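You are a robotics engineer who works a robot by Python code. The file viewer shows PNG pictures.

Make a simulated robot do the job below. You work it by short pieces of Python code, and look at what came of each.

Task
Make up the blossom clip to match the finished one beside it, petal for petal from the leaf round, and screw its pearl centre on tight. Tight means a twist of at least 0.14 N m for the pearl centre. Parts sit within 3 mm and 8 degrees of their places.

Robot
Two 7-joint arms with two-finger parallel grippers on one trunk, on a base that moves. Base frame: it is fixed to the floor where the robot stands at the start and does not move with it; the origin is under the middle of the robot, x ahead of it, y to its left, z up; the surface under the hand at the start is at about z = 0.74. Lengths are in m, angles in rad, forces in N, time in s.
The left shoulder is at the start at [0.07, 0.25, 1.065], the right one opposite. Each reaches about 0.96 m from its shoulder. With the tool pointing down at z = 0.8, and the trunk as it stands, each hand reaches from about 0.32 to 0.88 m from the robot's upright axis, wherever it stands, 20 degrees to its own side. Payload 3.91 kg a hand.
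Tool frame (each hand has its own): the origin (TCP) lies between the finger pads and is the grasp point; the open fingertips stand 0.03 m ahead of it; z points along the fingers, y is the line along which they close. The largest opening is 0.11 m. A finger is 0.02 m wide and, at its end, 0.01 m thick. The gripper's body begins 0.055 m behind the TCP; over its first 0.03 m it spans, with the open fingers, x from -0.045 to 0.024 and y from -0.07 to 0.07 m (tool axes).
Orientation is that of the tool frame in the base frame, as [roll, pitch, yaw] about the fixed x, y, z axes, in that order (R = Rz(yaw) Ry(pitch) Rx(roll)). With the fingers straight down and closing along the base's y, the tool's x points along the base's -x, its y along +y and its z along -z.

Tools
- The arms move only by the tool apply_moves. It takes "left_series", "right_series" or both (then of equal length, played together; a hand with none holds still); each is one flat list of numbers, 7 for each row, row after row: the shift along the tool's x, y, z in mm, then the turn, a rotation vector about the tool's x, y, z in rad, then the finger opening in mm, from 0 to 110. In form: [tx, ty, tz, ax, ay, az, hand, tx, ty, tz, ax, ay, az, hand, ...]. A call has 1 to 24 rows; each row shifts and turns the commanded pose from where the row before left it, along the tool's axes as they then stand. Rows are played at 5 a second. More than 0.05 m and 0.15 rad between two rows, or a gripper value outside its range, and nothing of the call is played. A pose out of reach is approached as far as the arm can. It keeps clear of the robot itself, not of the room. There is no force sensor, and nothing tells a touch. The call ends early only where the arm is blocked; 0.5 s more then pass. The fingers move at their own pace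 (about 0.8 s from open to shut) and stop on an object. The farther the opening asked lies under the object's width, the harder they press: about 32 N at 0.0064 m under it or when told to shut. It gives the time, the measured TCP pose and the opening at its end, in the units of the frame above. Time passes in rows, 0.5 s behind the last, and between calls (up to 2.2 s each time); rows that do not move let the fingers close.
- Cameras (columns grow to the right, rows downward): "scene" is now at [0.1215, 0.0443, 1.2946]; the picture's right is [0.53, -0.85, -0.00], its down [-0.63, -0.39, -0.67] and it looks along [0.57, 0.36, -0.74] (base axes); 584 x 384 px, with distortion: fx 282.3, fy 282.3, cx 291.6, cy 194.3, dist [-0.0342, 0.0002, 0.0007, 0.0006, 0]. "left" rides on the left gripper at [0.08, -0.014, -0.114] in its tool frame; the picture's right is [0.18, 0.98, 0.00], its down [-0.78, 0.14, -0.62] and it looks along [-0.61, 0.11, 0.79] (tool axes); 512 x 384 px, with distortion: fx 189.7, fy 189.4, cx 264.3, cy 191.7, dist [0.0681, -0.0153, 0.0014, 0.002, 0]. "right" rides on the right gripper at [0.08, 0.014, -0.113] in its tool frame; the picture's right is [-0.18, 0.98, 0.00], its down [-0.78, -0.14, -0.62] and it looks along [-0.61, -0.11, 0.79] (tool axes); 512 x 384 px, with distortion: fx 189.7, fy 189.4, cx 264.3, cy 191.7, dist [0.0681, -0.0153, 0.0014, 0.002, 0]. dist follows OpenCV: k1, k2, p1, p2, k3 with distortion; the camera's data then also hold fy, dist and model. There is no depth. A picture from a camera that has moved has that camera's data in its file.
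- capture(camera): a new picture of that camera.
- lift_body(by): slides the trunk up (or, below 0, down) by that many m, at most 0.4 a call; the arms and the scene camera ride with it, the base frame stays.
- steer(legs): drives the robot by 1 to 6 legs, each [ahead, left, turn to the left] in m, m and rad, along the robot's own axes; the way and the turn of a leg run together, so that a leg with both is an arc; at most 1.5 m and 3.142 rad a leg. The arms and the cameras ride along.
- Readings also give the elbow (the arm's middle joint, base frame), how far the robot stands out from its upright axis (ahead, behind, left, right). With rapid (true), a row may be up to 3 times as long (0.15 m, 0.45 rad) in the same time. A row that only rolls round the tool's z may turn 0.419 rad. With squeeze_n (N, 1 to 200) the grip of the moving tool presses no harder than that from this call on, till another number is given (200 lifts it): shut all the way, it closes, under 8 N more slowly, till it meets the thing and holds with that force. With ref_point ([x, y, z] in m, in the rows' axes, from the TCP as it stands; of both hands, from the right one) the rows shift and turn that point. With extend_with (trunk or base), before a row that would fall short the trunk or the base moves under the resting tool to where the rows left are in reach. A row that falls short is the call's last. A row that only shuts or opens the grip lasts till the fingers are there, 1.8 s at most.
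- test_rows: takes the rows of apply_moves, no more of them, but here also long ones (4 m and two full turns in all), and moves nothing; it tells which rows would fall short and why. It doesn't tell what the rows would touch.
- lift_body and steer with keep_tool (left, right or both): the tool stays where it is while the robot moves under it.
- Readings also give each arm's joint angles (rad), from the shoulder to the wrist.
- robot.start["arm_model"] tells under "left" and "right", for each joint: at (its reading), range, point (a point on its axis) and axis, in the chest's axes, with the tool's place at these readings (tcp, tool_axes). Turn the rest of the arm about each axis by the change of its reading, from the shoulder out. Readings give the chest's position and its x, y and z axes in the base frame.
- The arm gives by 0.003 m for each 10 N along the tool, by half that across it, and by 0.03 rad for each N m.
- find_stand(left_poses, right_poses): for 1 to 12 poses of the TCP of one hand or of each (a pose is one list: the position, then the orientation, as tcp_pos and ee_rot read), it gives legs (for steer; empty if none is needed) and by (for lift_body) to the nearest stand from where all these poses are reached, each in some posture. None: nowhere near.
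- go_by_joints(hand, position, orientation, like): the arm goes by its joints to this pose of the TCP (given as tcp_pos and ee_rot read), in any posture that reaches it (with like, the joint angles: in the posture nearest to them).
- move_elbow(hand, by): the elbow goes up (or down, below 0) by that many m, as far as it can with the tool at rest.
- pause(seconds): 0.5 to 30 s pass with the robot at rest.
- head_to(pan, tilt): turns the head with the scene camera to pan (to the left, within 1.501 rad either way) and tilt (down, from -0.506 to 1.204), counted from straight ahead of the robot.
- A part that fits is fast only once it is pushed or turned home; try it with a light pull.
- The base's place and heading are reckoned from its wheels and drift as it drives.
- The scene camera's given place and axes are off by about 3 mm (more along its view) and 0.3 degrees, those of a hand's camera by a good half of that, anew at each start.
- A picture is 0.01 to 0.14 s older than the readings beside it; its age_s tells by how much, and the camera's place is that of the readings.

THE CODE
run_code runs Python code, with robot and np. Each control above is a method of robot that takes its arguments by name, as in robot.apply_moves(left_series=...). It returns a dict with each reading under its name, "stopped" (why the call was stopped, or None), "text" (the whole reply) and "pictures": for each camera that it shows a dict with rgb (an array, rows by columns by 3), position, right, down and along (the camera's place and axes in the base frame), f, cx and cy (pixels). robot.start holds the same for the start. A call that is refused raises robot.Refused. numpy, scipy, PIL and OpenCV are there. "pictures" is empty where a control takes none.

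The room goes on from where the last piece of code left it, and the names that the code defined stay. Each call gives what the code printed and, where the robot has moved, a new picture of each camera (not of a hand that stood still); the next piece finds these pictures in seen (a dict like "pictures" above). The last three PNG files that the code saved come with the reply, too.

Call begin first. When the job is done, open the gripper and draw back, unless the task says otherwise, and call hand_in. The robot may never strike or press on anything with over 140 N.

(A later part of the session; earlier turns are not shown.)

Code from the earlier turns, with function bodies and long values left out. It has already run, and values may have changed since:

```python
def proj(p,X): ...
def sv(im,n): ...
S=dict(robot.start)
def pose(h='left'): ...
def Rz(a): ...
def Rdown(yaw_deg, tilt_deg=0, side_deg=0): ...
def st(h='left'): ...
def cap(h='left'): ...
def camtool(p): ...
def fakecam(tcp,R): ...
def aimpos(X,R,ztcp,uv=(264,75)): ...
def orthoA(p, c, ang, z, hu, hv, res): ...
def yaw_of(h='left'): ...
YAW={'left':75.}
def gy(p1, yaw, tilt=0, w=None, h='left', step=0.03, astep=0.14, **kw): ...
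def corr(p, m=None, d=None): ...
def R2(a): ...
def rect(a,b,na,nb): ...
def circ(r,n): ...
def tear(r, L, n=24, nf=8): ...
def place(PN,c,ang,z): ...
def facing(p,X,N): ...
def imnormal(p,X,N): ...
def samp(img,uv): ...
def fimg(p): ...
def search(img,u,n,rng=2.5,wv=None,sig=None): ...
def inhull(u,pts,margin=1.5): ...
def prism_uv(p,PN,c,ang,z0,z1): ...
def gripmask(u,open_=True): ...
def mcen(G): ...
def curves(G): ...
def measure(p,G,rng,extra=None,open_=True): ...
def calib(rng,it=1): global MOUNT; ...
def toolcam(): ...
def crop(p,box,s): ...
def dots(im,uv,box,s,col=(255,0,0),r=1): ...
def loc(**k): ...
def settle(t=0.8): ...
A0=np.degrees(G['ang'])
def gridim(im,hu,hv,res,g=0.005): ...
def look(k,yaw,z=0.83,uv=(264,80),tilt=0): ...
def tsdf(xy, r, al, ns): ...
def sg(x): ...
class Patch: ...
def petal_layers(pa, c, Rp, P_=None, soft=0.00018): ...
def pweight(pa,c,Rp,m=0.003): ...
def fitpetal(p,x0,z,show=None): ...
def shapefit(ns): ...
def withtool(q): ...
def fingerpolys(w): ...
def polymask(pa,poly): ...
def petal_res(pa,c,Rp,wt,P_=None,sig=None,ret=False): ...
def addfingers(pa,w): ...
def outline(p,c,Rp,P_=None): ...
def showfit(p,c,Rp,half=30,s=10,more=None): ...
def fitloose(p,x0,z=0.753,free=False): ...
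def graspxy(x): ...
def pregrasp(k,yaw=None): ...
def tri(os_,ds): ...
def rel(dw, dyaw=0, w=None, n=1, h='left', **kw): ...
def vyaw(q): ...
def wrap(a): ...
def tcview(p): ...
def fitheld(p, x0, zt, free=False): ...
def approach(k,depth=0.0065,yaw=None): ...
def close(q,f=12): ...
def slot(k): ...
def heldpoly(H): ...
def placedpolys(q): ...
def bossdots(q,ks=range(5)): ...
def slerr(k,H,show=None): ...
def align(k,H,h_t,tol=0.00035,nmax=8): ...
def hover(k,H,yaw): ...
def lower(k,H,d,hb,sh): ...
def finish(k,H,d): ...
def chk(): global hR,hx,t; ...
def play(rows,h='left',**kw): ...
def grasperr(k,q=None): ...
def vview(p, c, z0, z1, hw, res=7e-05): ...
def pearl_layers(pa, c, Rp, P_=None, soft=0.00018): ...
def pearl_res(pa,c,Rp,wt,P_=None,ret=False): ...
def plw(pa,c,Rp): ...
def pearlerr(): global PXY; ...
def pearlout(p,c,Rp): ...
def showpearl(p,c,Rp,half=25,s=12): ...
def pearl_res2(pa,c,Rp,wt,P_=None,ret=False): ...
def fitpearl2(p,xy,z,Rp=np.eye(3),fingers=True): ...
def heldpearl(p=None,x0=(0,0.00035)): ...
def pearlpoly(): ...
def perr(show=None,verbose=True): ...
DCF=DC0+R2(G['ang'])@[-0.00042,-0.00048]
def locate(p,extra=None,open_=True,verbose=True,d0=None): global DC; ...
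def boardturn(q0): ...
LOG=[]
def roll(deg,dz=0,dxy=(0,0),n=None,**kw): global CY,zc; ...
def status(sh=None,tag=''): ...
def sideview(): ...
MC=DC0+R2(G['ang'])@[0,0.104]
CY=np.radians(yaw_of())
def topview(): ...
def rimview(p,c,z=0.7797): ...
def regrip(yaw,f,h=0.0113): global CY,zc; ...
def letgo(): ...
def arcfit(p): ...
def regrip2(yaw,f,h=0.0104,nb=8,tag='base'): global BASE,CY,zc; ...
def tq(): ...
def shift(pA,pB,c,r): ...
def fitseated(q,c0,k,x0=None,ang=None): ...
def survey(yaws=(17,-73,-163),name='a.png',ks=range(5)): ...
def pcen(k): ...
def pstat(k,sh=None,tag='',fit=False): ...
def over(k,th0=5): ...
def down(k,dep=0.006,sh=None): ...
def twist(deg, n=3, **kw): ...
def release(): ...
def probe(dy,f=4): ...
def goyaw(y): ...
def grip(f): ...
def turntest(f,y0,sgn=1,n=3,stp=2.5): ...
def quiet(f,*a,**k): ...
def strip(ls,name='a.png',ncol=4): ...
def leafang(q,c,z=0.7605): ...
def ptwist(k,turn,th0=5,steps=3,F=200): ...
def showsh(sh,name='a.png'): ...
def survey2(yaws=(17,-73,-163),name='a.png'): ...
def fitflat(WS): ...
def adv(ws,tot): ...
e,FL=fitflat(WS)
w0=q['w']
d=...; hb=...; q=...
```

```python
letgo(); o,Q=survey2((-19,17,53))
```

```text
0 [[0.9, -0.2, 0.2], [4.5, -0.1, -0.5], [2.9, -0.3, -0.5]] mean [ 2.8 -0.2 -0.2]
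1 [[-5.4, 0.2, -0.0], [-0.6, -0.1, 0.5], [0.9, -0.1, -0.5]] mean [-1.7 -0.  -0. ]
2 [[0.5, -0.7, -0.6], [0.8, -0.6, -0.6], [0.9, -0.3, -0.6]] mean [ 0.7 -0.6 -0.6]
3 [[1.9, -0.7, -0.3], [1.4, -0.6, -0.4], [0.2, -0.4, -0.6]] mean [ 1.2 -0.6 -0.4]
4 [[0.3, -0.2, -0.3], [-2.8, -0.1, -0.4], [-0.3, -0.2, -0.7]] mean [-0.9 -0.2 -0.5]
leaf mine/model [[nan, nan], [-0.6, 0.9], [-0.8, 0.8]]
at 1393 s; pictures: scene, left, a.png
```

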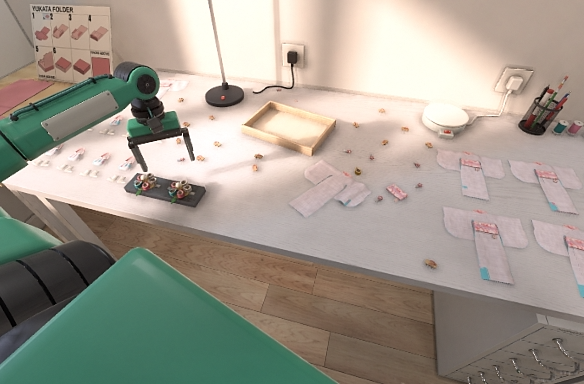

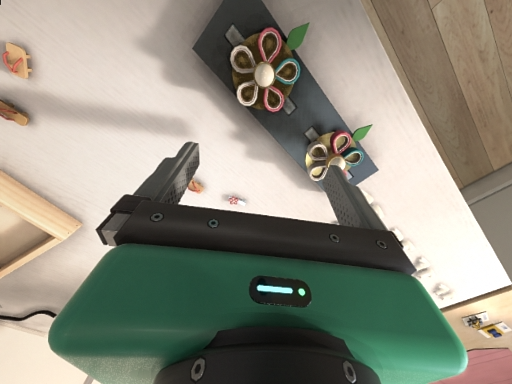

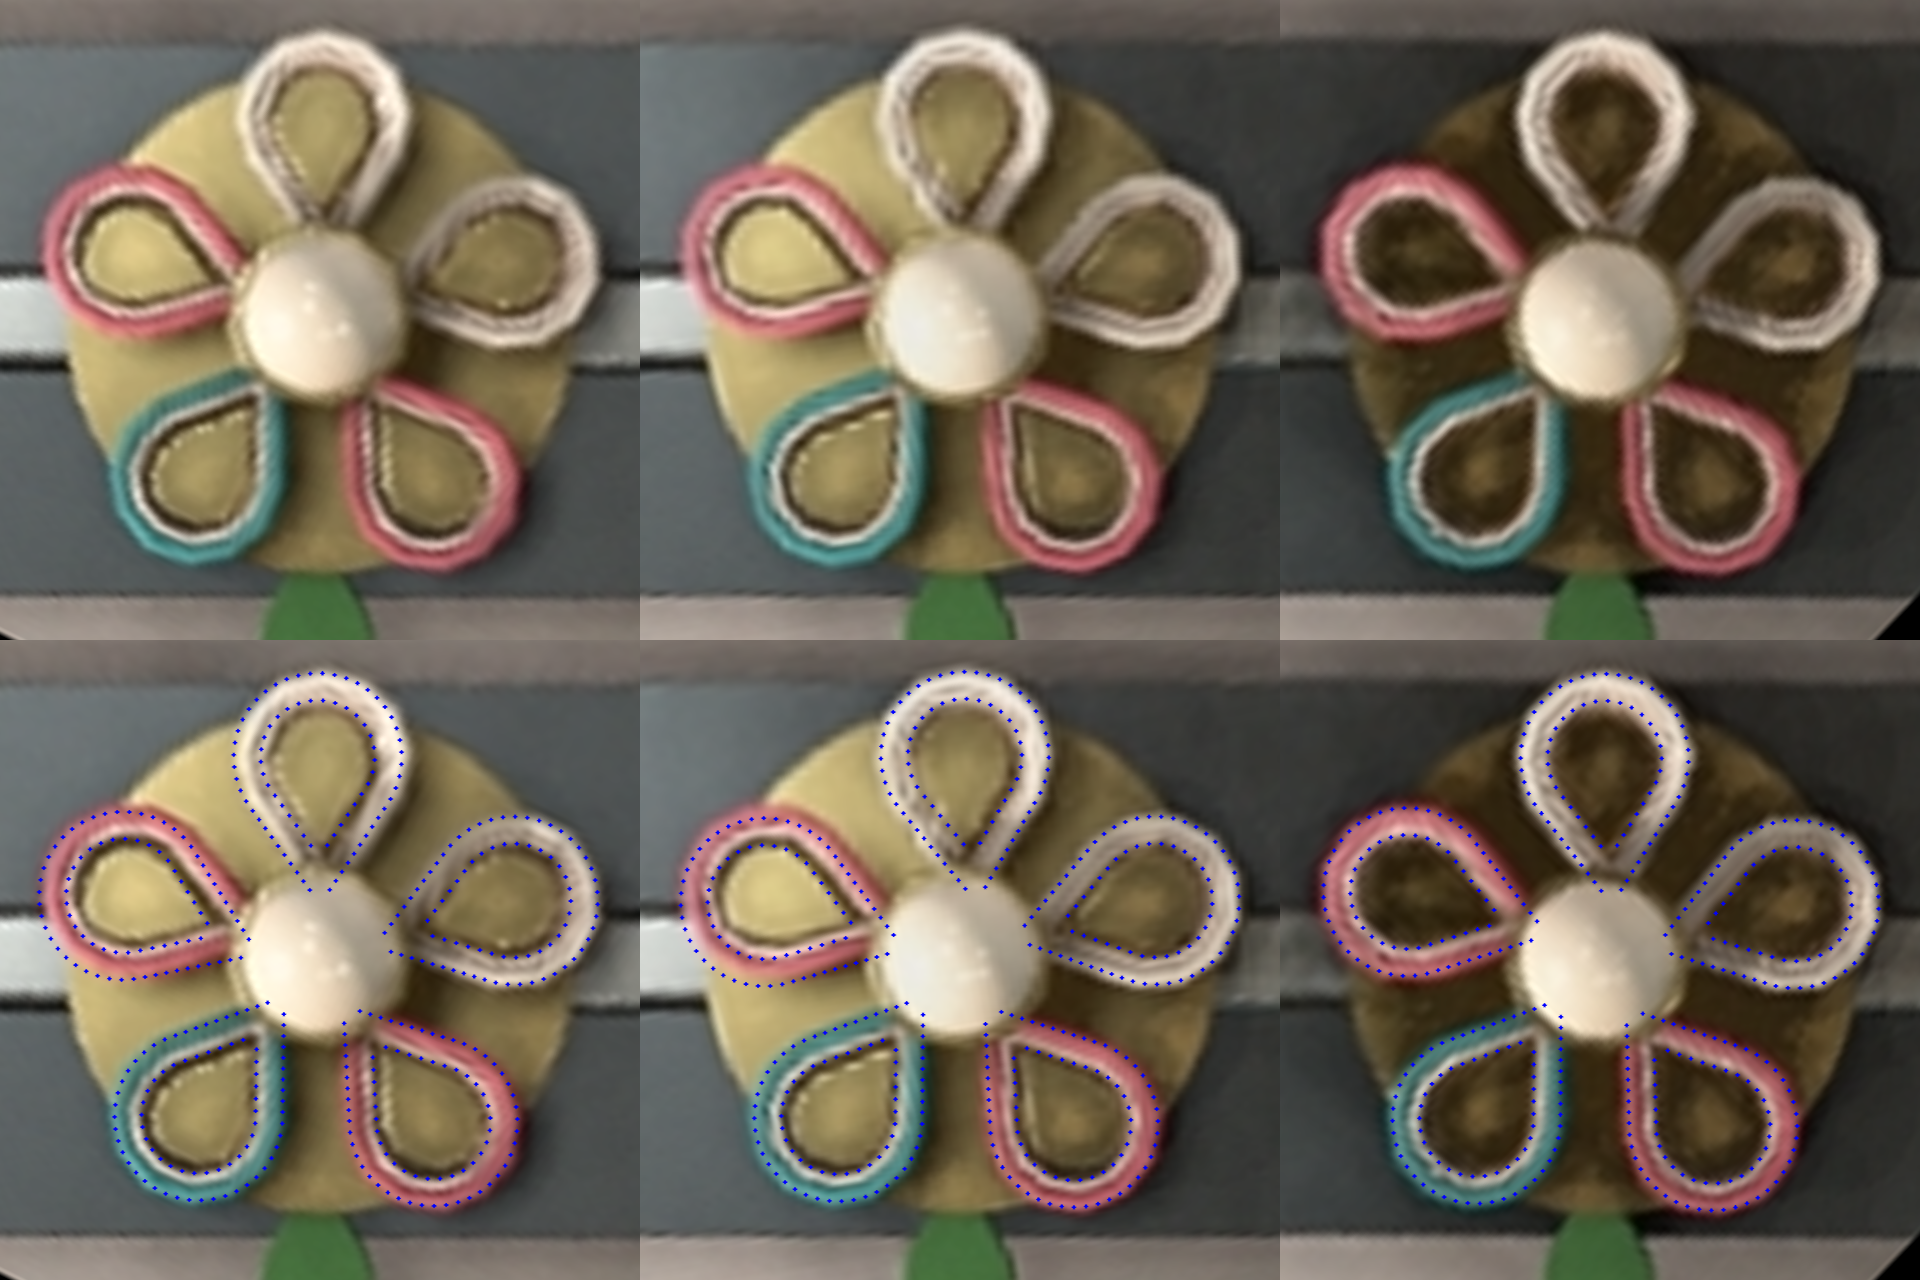

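```python
gy([*DCF,0.85],YAW['left'],0,w=27)
r=quiet(regrip2,22,4,h=0.0108,nb=2)
WS=[(np.degrees(vyaw(r[0])),S['left_width'],r[0]['w'])]
for i in range(4): quiet(probe,5)
print(np.round(WS,4)); e,FL=fitflat(WS); print(e,FL)
ws=quiet(turntest,16,FL,1,4); print(np.round(np.array(ws)*1000,2))
WS=[]
quiet(goyaw,FL+13)
for i in range(4): quiet(probe,5)
print(np.round(WS,4)); print(fitflat(WS))
```

```text
[[2.1951e+01 1.6900e-02 1.6900e-02]
 [1.7000e+01 1.6600e-02 1.6600e-02]
 [1.2200e+01 1.6400e-02 1.6400e-02]
 [7.1000e+00 1.7100e-02 1.7100e-02]
 [1.9000e+00 1.7300e-02 1.7300e-02]]
0.09889081434953205 14.230204308589494
[15.9 16.  16.3 16.5 16.7]
[[2.25e+01 1.71e-02 1.71e-02]
 [1.72e+01 1.69e-02 1.69e-02]
 [1.22e+01 1.67e-02 1.67e-02]
 [7.20e+00 1.71e-02 1.71e-02]]
(np.float64(0.0663357063219781), np.float64(14.174999999999926))
at 1459 s; pictures: scene, left
```

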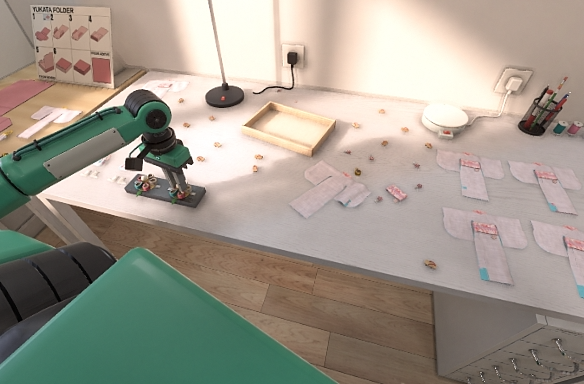

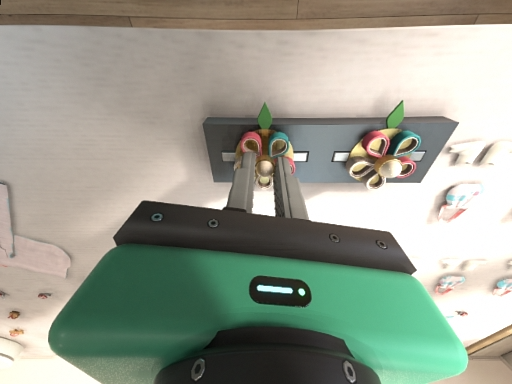

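```python
letgo(); o,Q=survey2((-163,-118,-73,17,53),name='z.png')
ims=[orthoA(Q[3],c,A0,0.7716,0.036,0.036,0.0001) for c in (MC,DCF)]+[orthoA(Q[0],DCF,A0,0.7716,0.036,0.036,0.0001)]
sv(np.hstack(ims),'a.png')
for q in (Q[0],Q[3]): print('model',[round(fitseated(q,MC,k)[2],1) for k in range(5)])
qa=sideview(); u=np.round(proj(qa,[[*DCF,0.772],[*MC,0.772]])).astype(int); print(u)
sv(crop(qa,(u[0,0]-60,u[0,1]-55,min(512,u[1,0]+70),u[0,1]+55),6),'b.png')
```

```text
0 [[2.9, -0.0, -0.2], [4.0, 0.2, -0.3], [1.5, 0.1, 0.5], [5.8, 0.2, -0.4], [5.9, -0.0, -0.0]] mean [ 4.   0.1 -0.1]
1 [[3.0, -0.6, -0.5], [3.2, 0.1, -0.4], [3.5, 0.5, -0.4], [4.4, -0.5, -0.4], [2.7, -0.2, -0.5]] mean [ 3.4 -0.1 -0.4]
2 [[0.7, -0.8, -0.4], [2.6, -1.0, -0.4], [3.0, -0.9, -0.6], [1.1, -0.8, -0.4], [2.3, -0.6, -0.4]] mean [ 1.9 -0.8 -0.4]
3 [[1.3, -0.8, 0.0], [2.1, -0.8, 0.1], [2.4, -1.0, -0.1], [1.9, -0.8, -0.0], [1.4, -0.6, -0.1]] mean [ 1.8 -0.8 -0. ]
4 [[0.5, -0.2, -0.2], [4.0, -0.2, -0.0], [6.3, -0.3, 0.1], [3.3, -0.2, -0.0], [1.7, -0.2, -0.2]] mean [ 3.1 -0.2 -0.1]
leaf mine/model [[-0.1, 0.6], [nan, nan], [nan, nan], [-0.1, 0.6], [-0.2, 0.6]]
model [np.float64(-0.2), np.float64(-3.0), np.float64(0.3), np.float64(1.0), np.float64(-3.6)]
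model [np.float64(-1.9), np.float64(-6.5), np.float64(1.4), np.float64(0.6), np.float64(-3.0)]
n 77 5 med 0.11 d [-0.36 -0.06  0.07 -0.39 -0.17  0.58] disc shift [-0.37 -0.47] tcp vis [388.48 564.23 825.82] read [387.8 563.9 825.7]
[[264 116]
 [387 138]]
at 1482 s; pictures: scene, left, b.png
```

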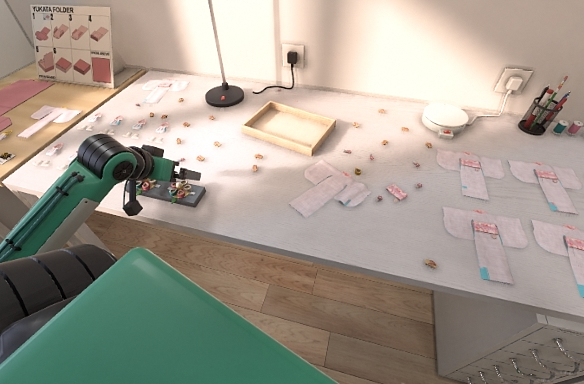

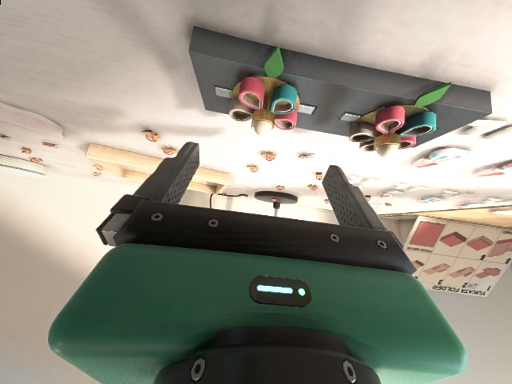

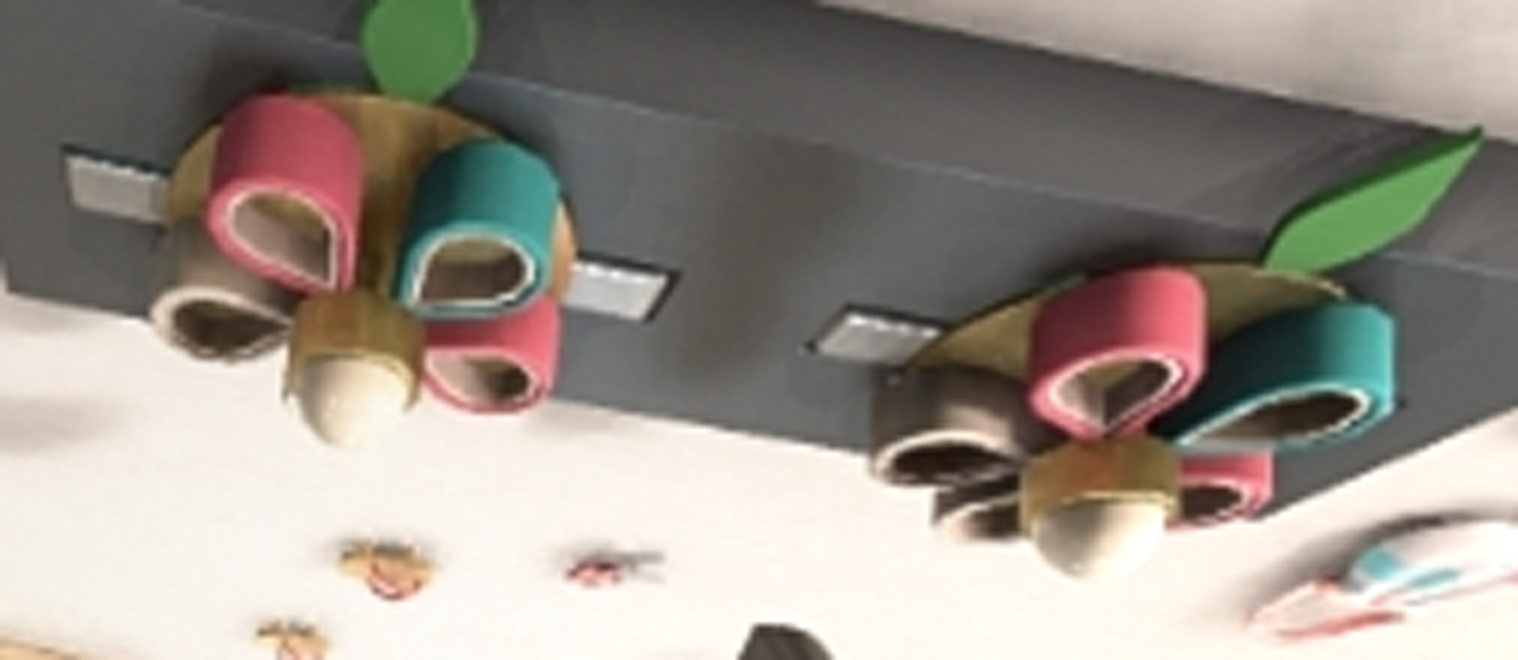

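```python
gy([0.389,0.557,0.85],17,0,w=110); settle(30)
o,Q=survey2((53,17,-73,-118,-163),name='z.png')
R=Rdown(17,-6); pp=aimpos([*MC,0.7716],R,0.828,(264,72)); gy([0.389,0.557,0.86],17,0); gy([pp[0],pp[1],0.86],17,-6); gy(pp,17,-6); settle(0.7)
p=cap(); qm=withtool(corr(p))
print('model',[round(float(fitseated(qm,MC,k)[2]),1) for k in range(5)])
sv(np.hstack([orthoA(qm,MC,A0,0.7716,0.04,0.036,0.0001),orthoA(Q[1],DCF,A0,0.7716,0.04,0.036,0.0001)]),'cmp.png')
```

```text
0 [[3.5, -0.0, -0.2], [5.0, 0.2, -0.2], [-0.4, 0.1, 0.2], [1.5, 0.0, -0.1], [2.4, 0.1, -0.1]] mean [ 2.4  0.1 -0.1]
1 [[2.0, -0.1, -0.4], [-4.0, 0.4, -0.1], [2.5, 0.2, -0.5], [2.9, 0.1, -0.4], [2.2, 0.0, -0.4]] mean [ 1.1  0.1 -0.4]
2 [[1.8, -0.6, -0.4], [2.7, -0.9, -0.4], [2.7, -1.0, -0.5], [1.9, -1.0, -0.5], [1.8, -0.8, -0.5]] mean [ 2.2 -0.8 -0.5]
3 [[1.4, -0.6, -0.2], [1.5, -0.8, 0.1], [1.6, -1.0, 0.0], [1.9, -0.8, -0.0], [1.0, -0.8, 0.0]] mean [ 1.5 -0.8 -0. ]
4 [[1.5, -0.2, -0.2], [1.1, -0.3, -0.1], [2.9, -0.3, -0.0], [3.3, -0.3, -0.1], [1.7, -0.1, -0.0]] mean [ 2.1 -0.2 -0.1]
leaf mine/model [[-0.3, 0.6], [0.0, 0.7], [nan, nan], [nan, nan], [-0.1, 0.7]]
model [1.6, 10.9, -0.8, -0.4, 0.7]
at 1534 s; pictures: scene, left, cmp.png
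```

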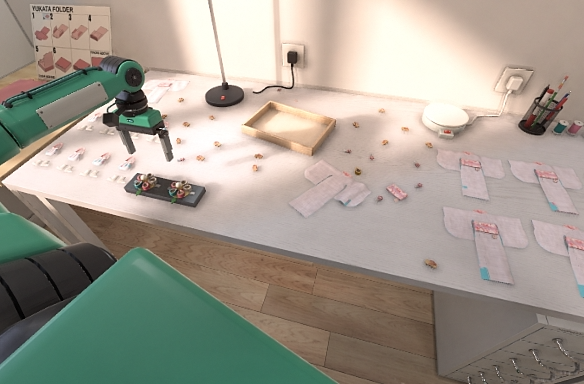

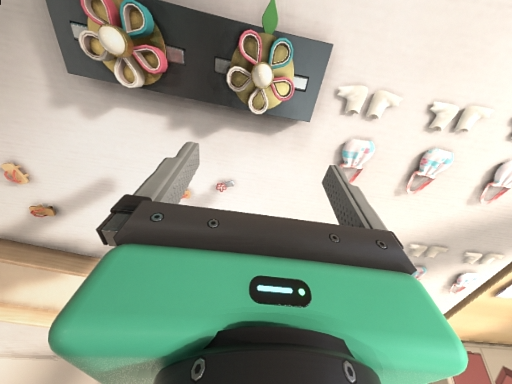

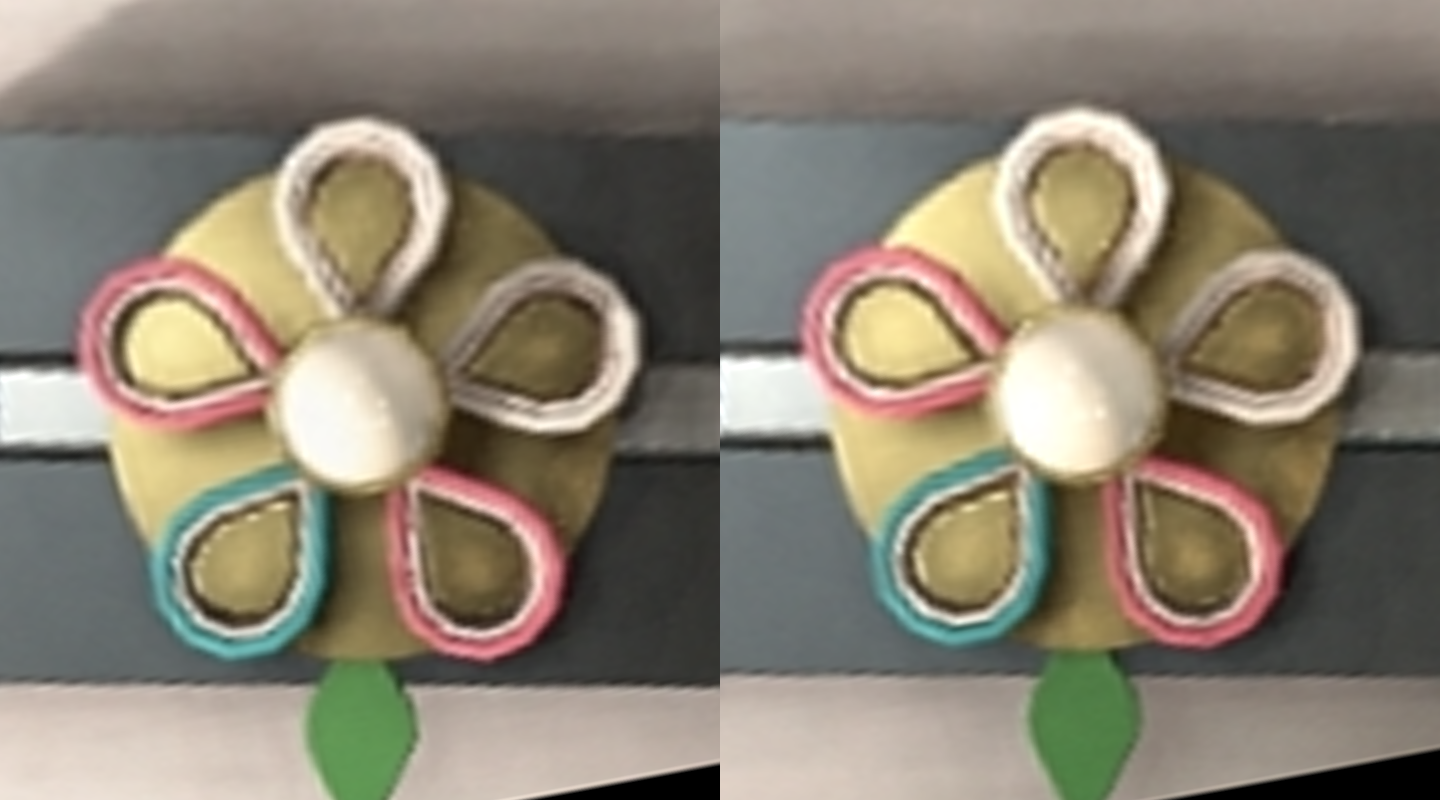

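```python
p0,_=pose(); gy([p0[0],p0[1],0.90],17,0,w=110); gy([0.44,0.52,0.97],17,0); settle(1.0); st(); st('right')
```

```text
left t 1537.9 p [0.4387 0.5166 0.9716] yaw/pitch/roll [16.59  0.17  0.15] w 0.1098 q [-0.426, 1.628, 0.663, 1.957, 1.709, -1.77, 0.719]
right t 1537.9 p [ 0.4474 -0.3603  1.0294] yaw/pitch/roll [ 0.03  0.06 -0.15] w 0.1101 q [1.852, 1.244, -1.435, 2.089, -1.285, 1.871, -2.246]
at 1538 s; pictures: scene, left
```

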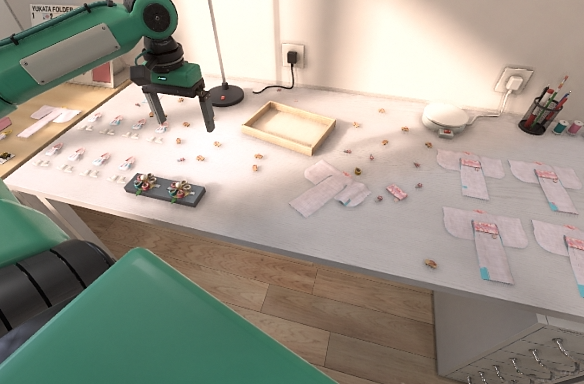

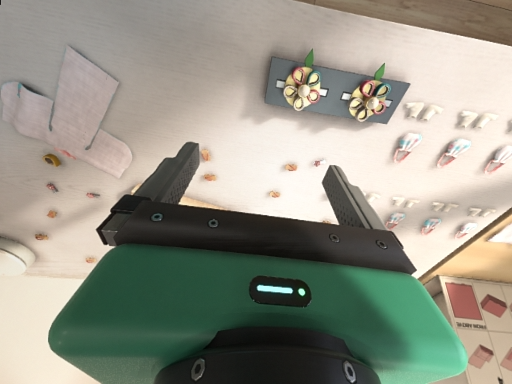

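Request:
hand_in()

```text
Handed in.
```

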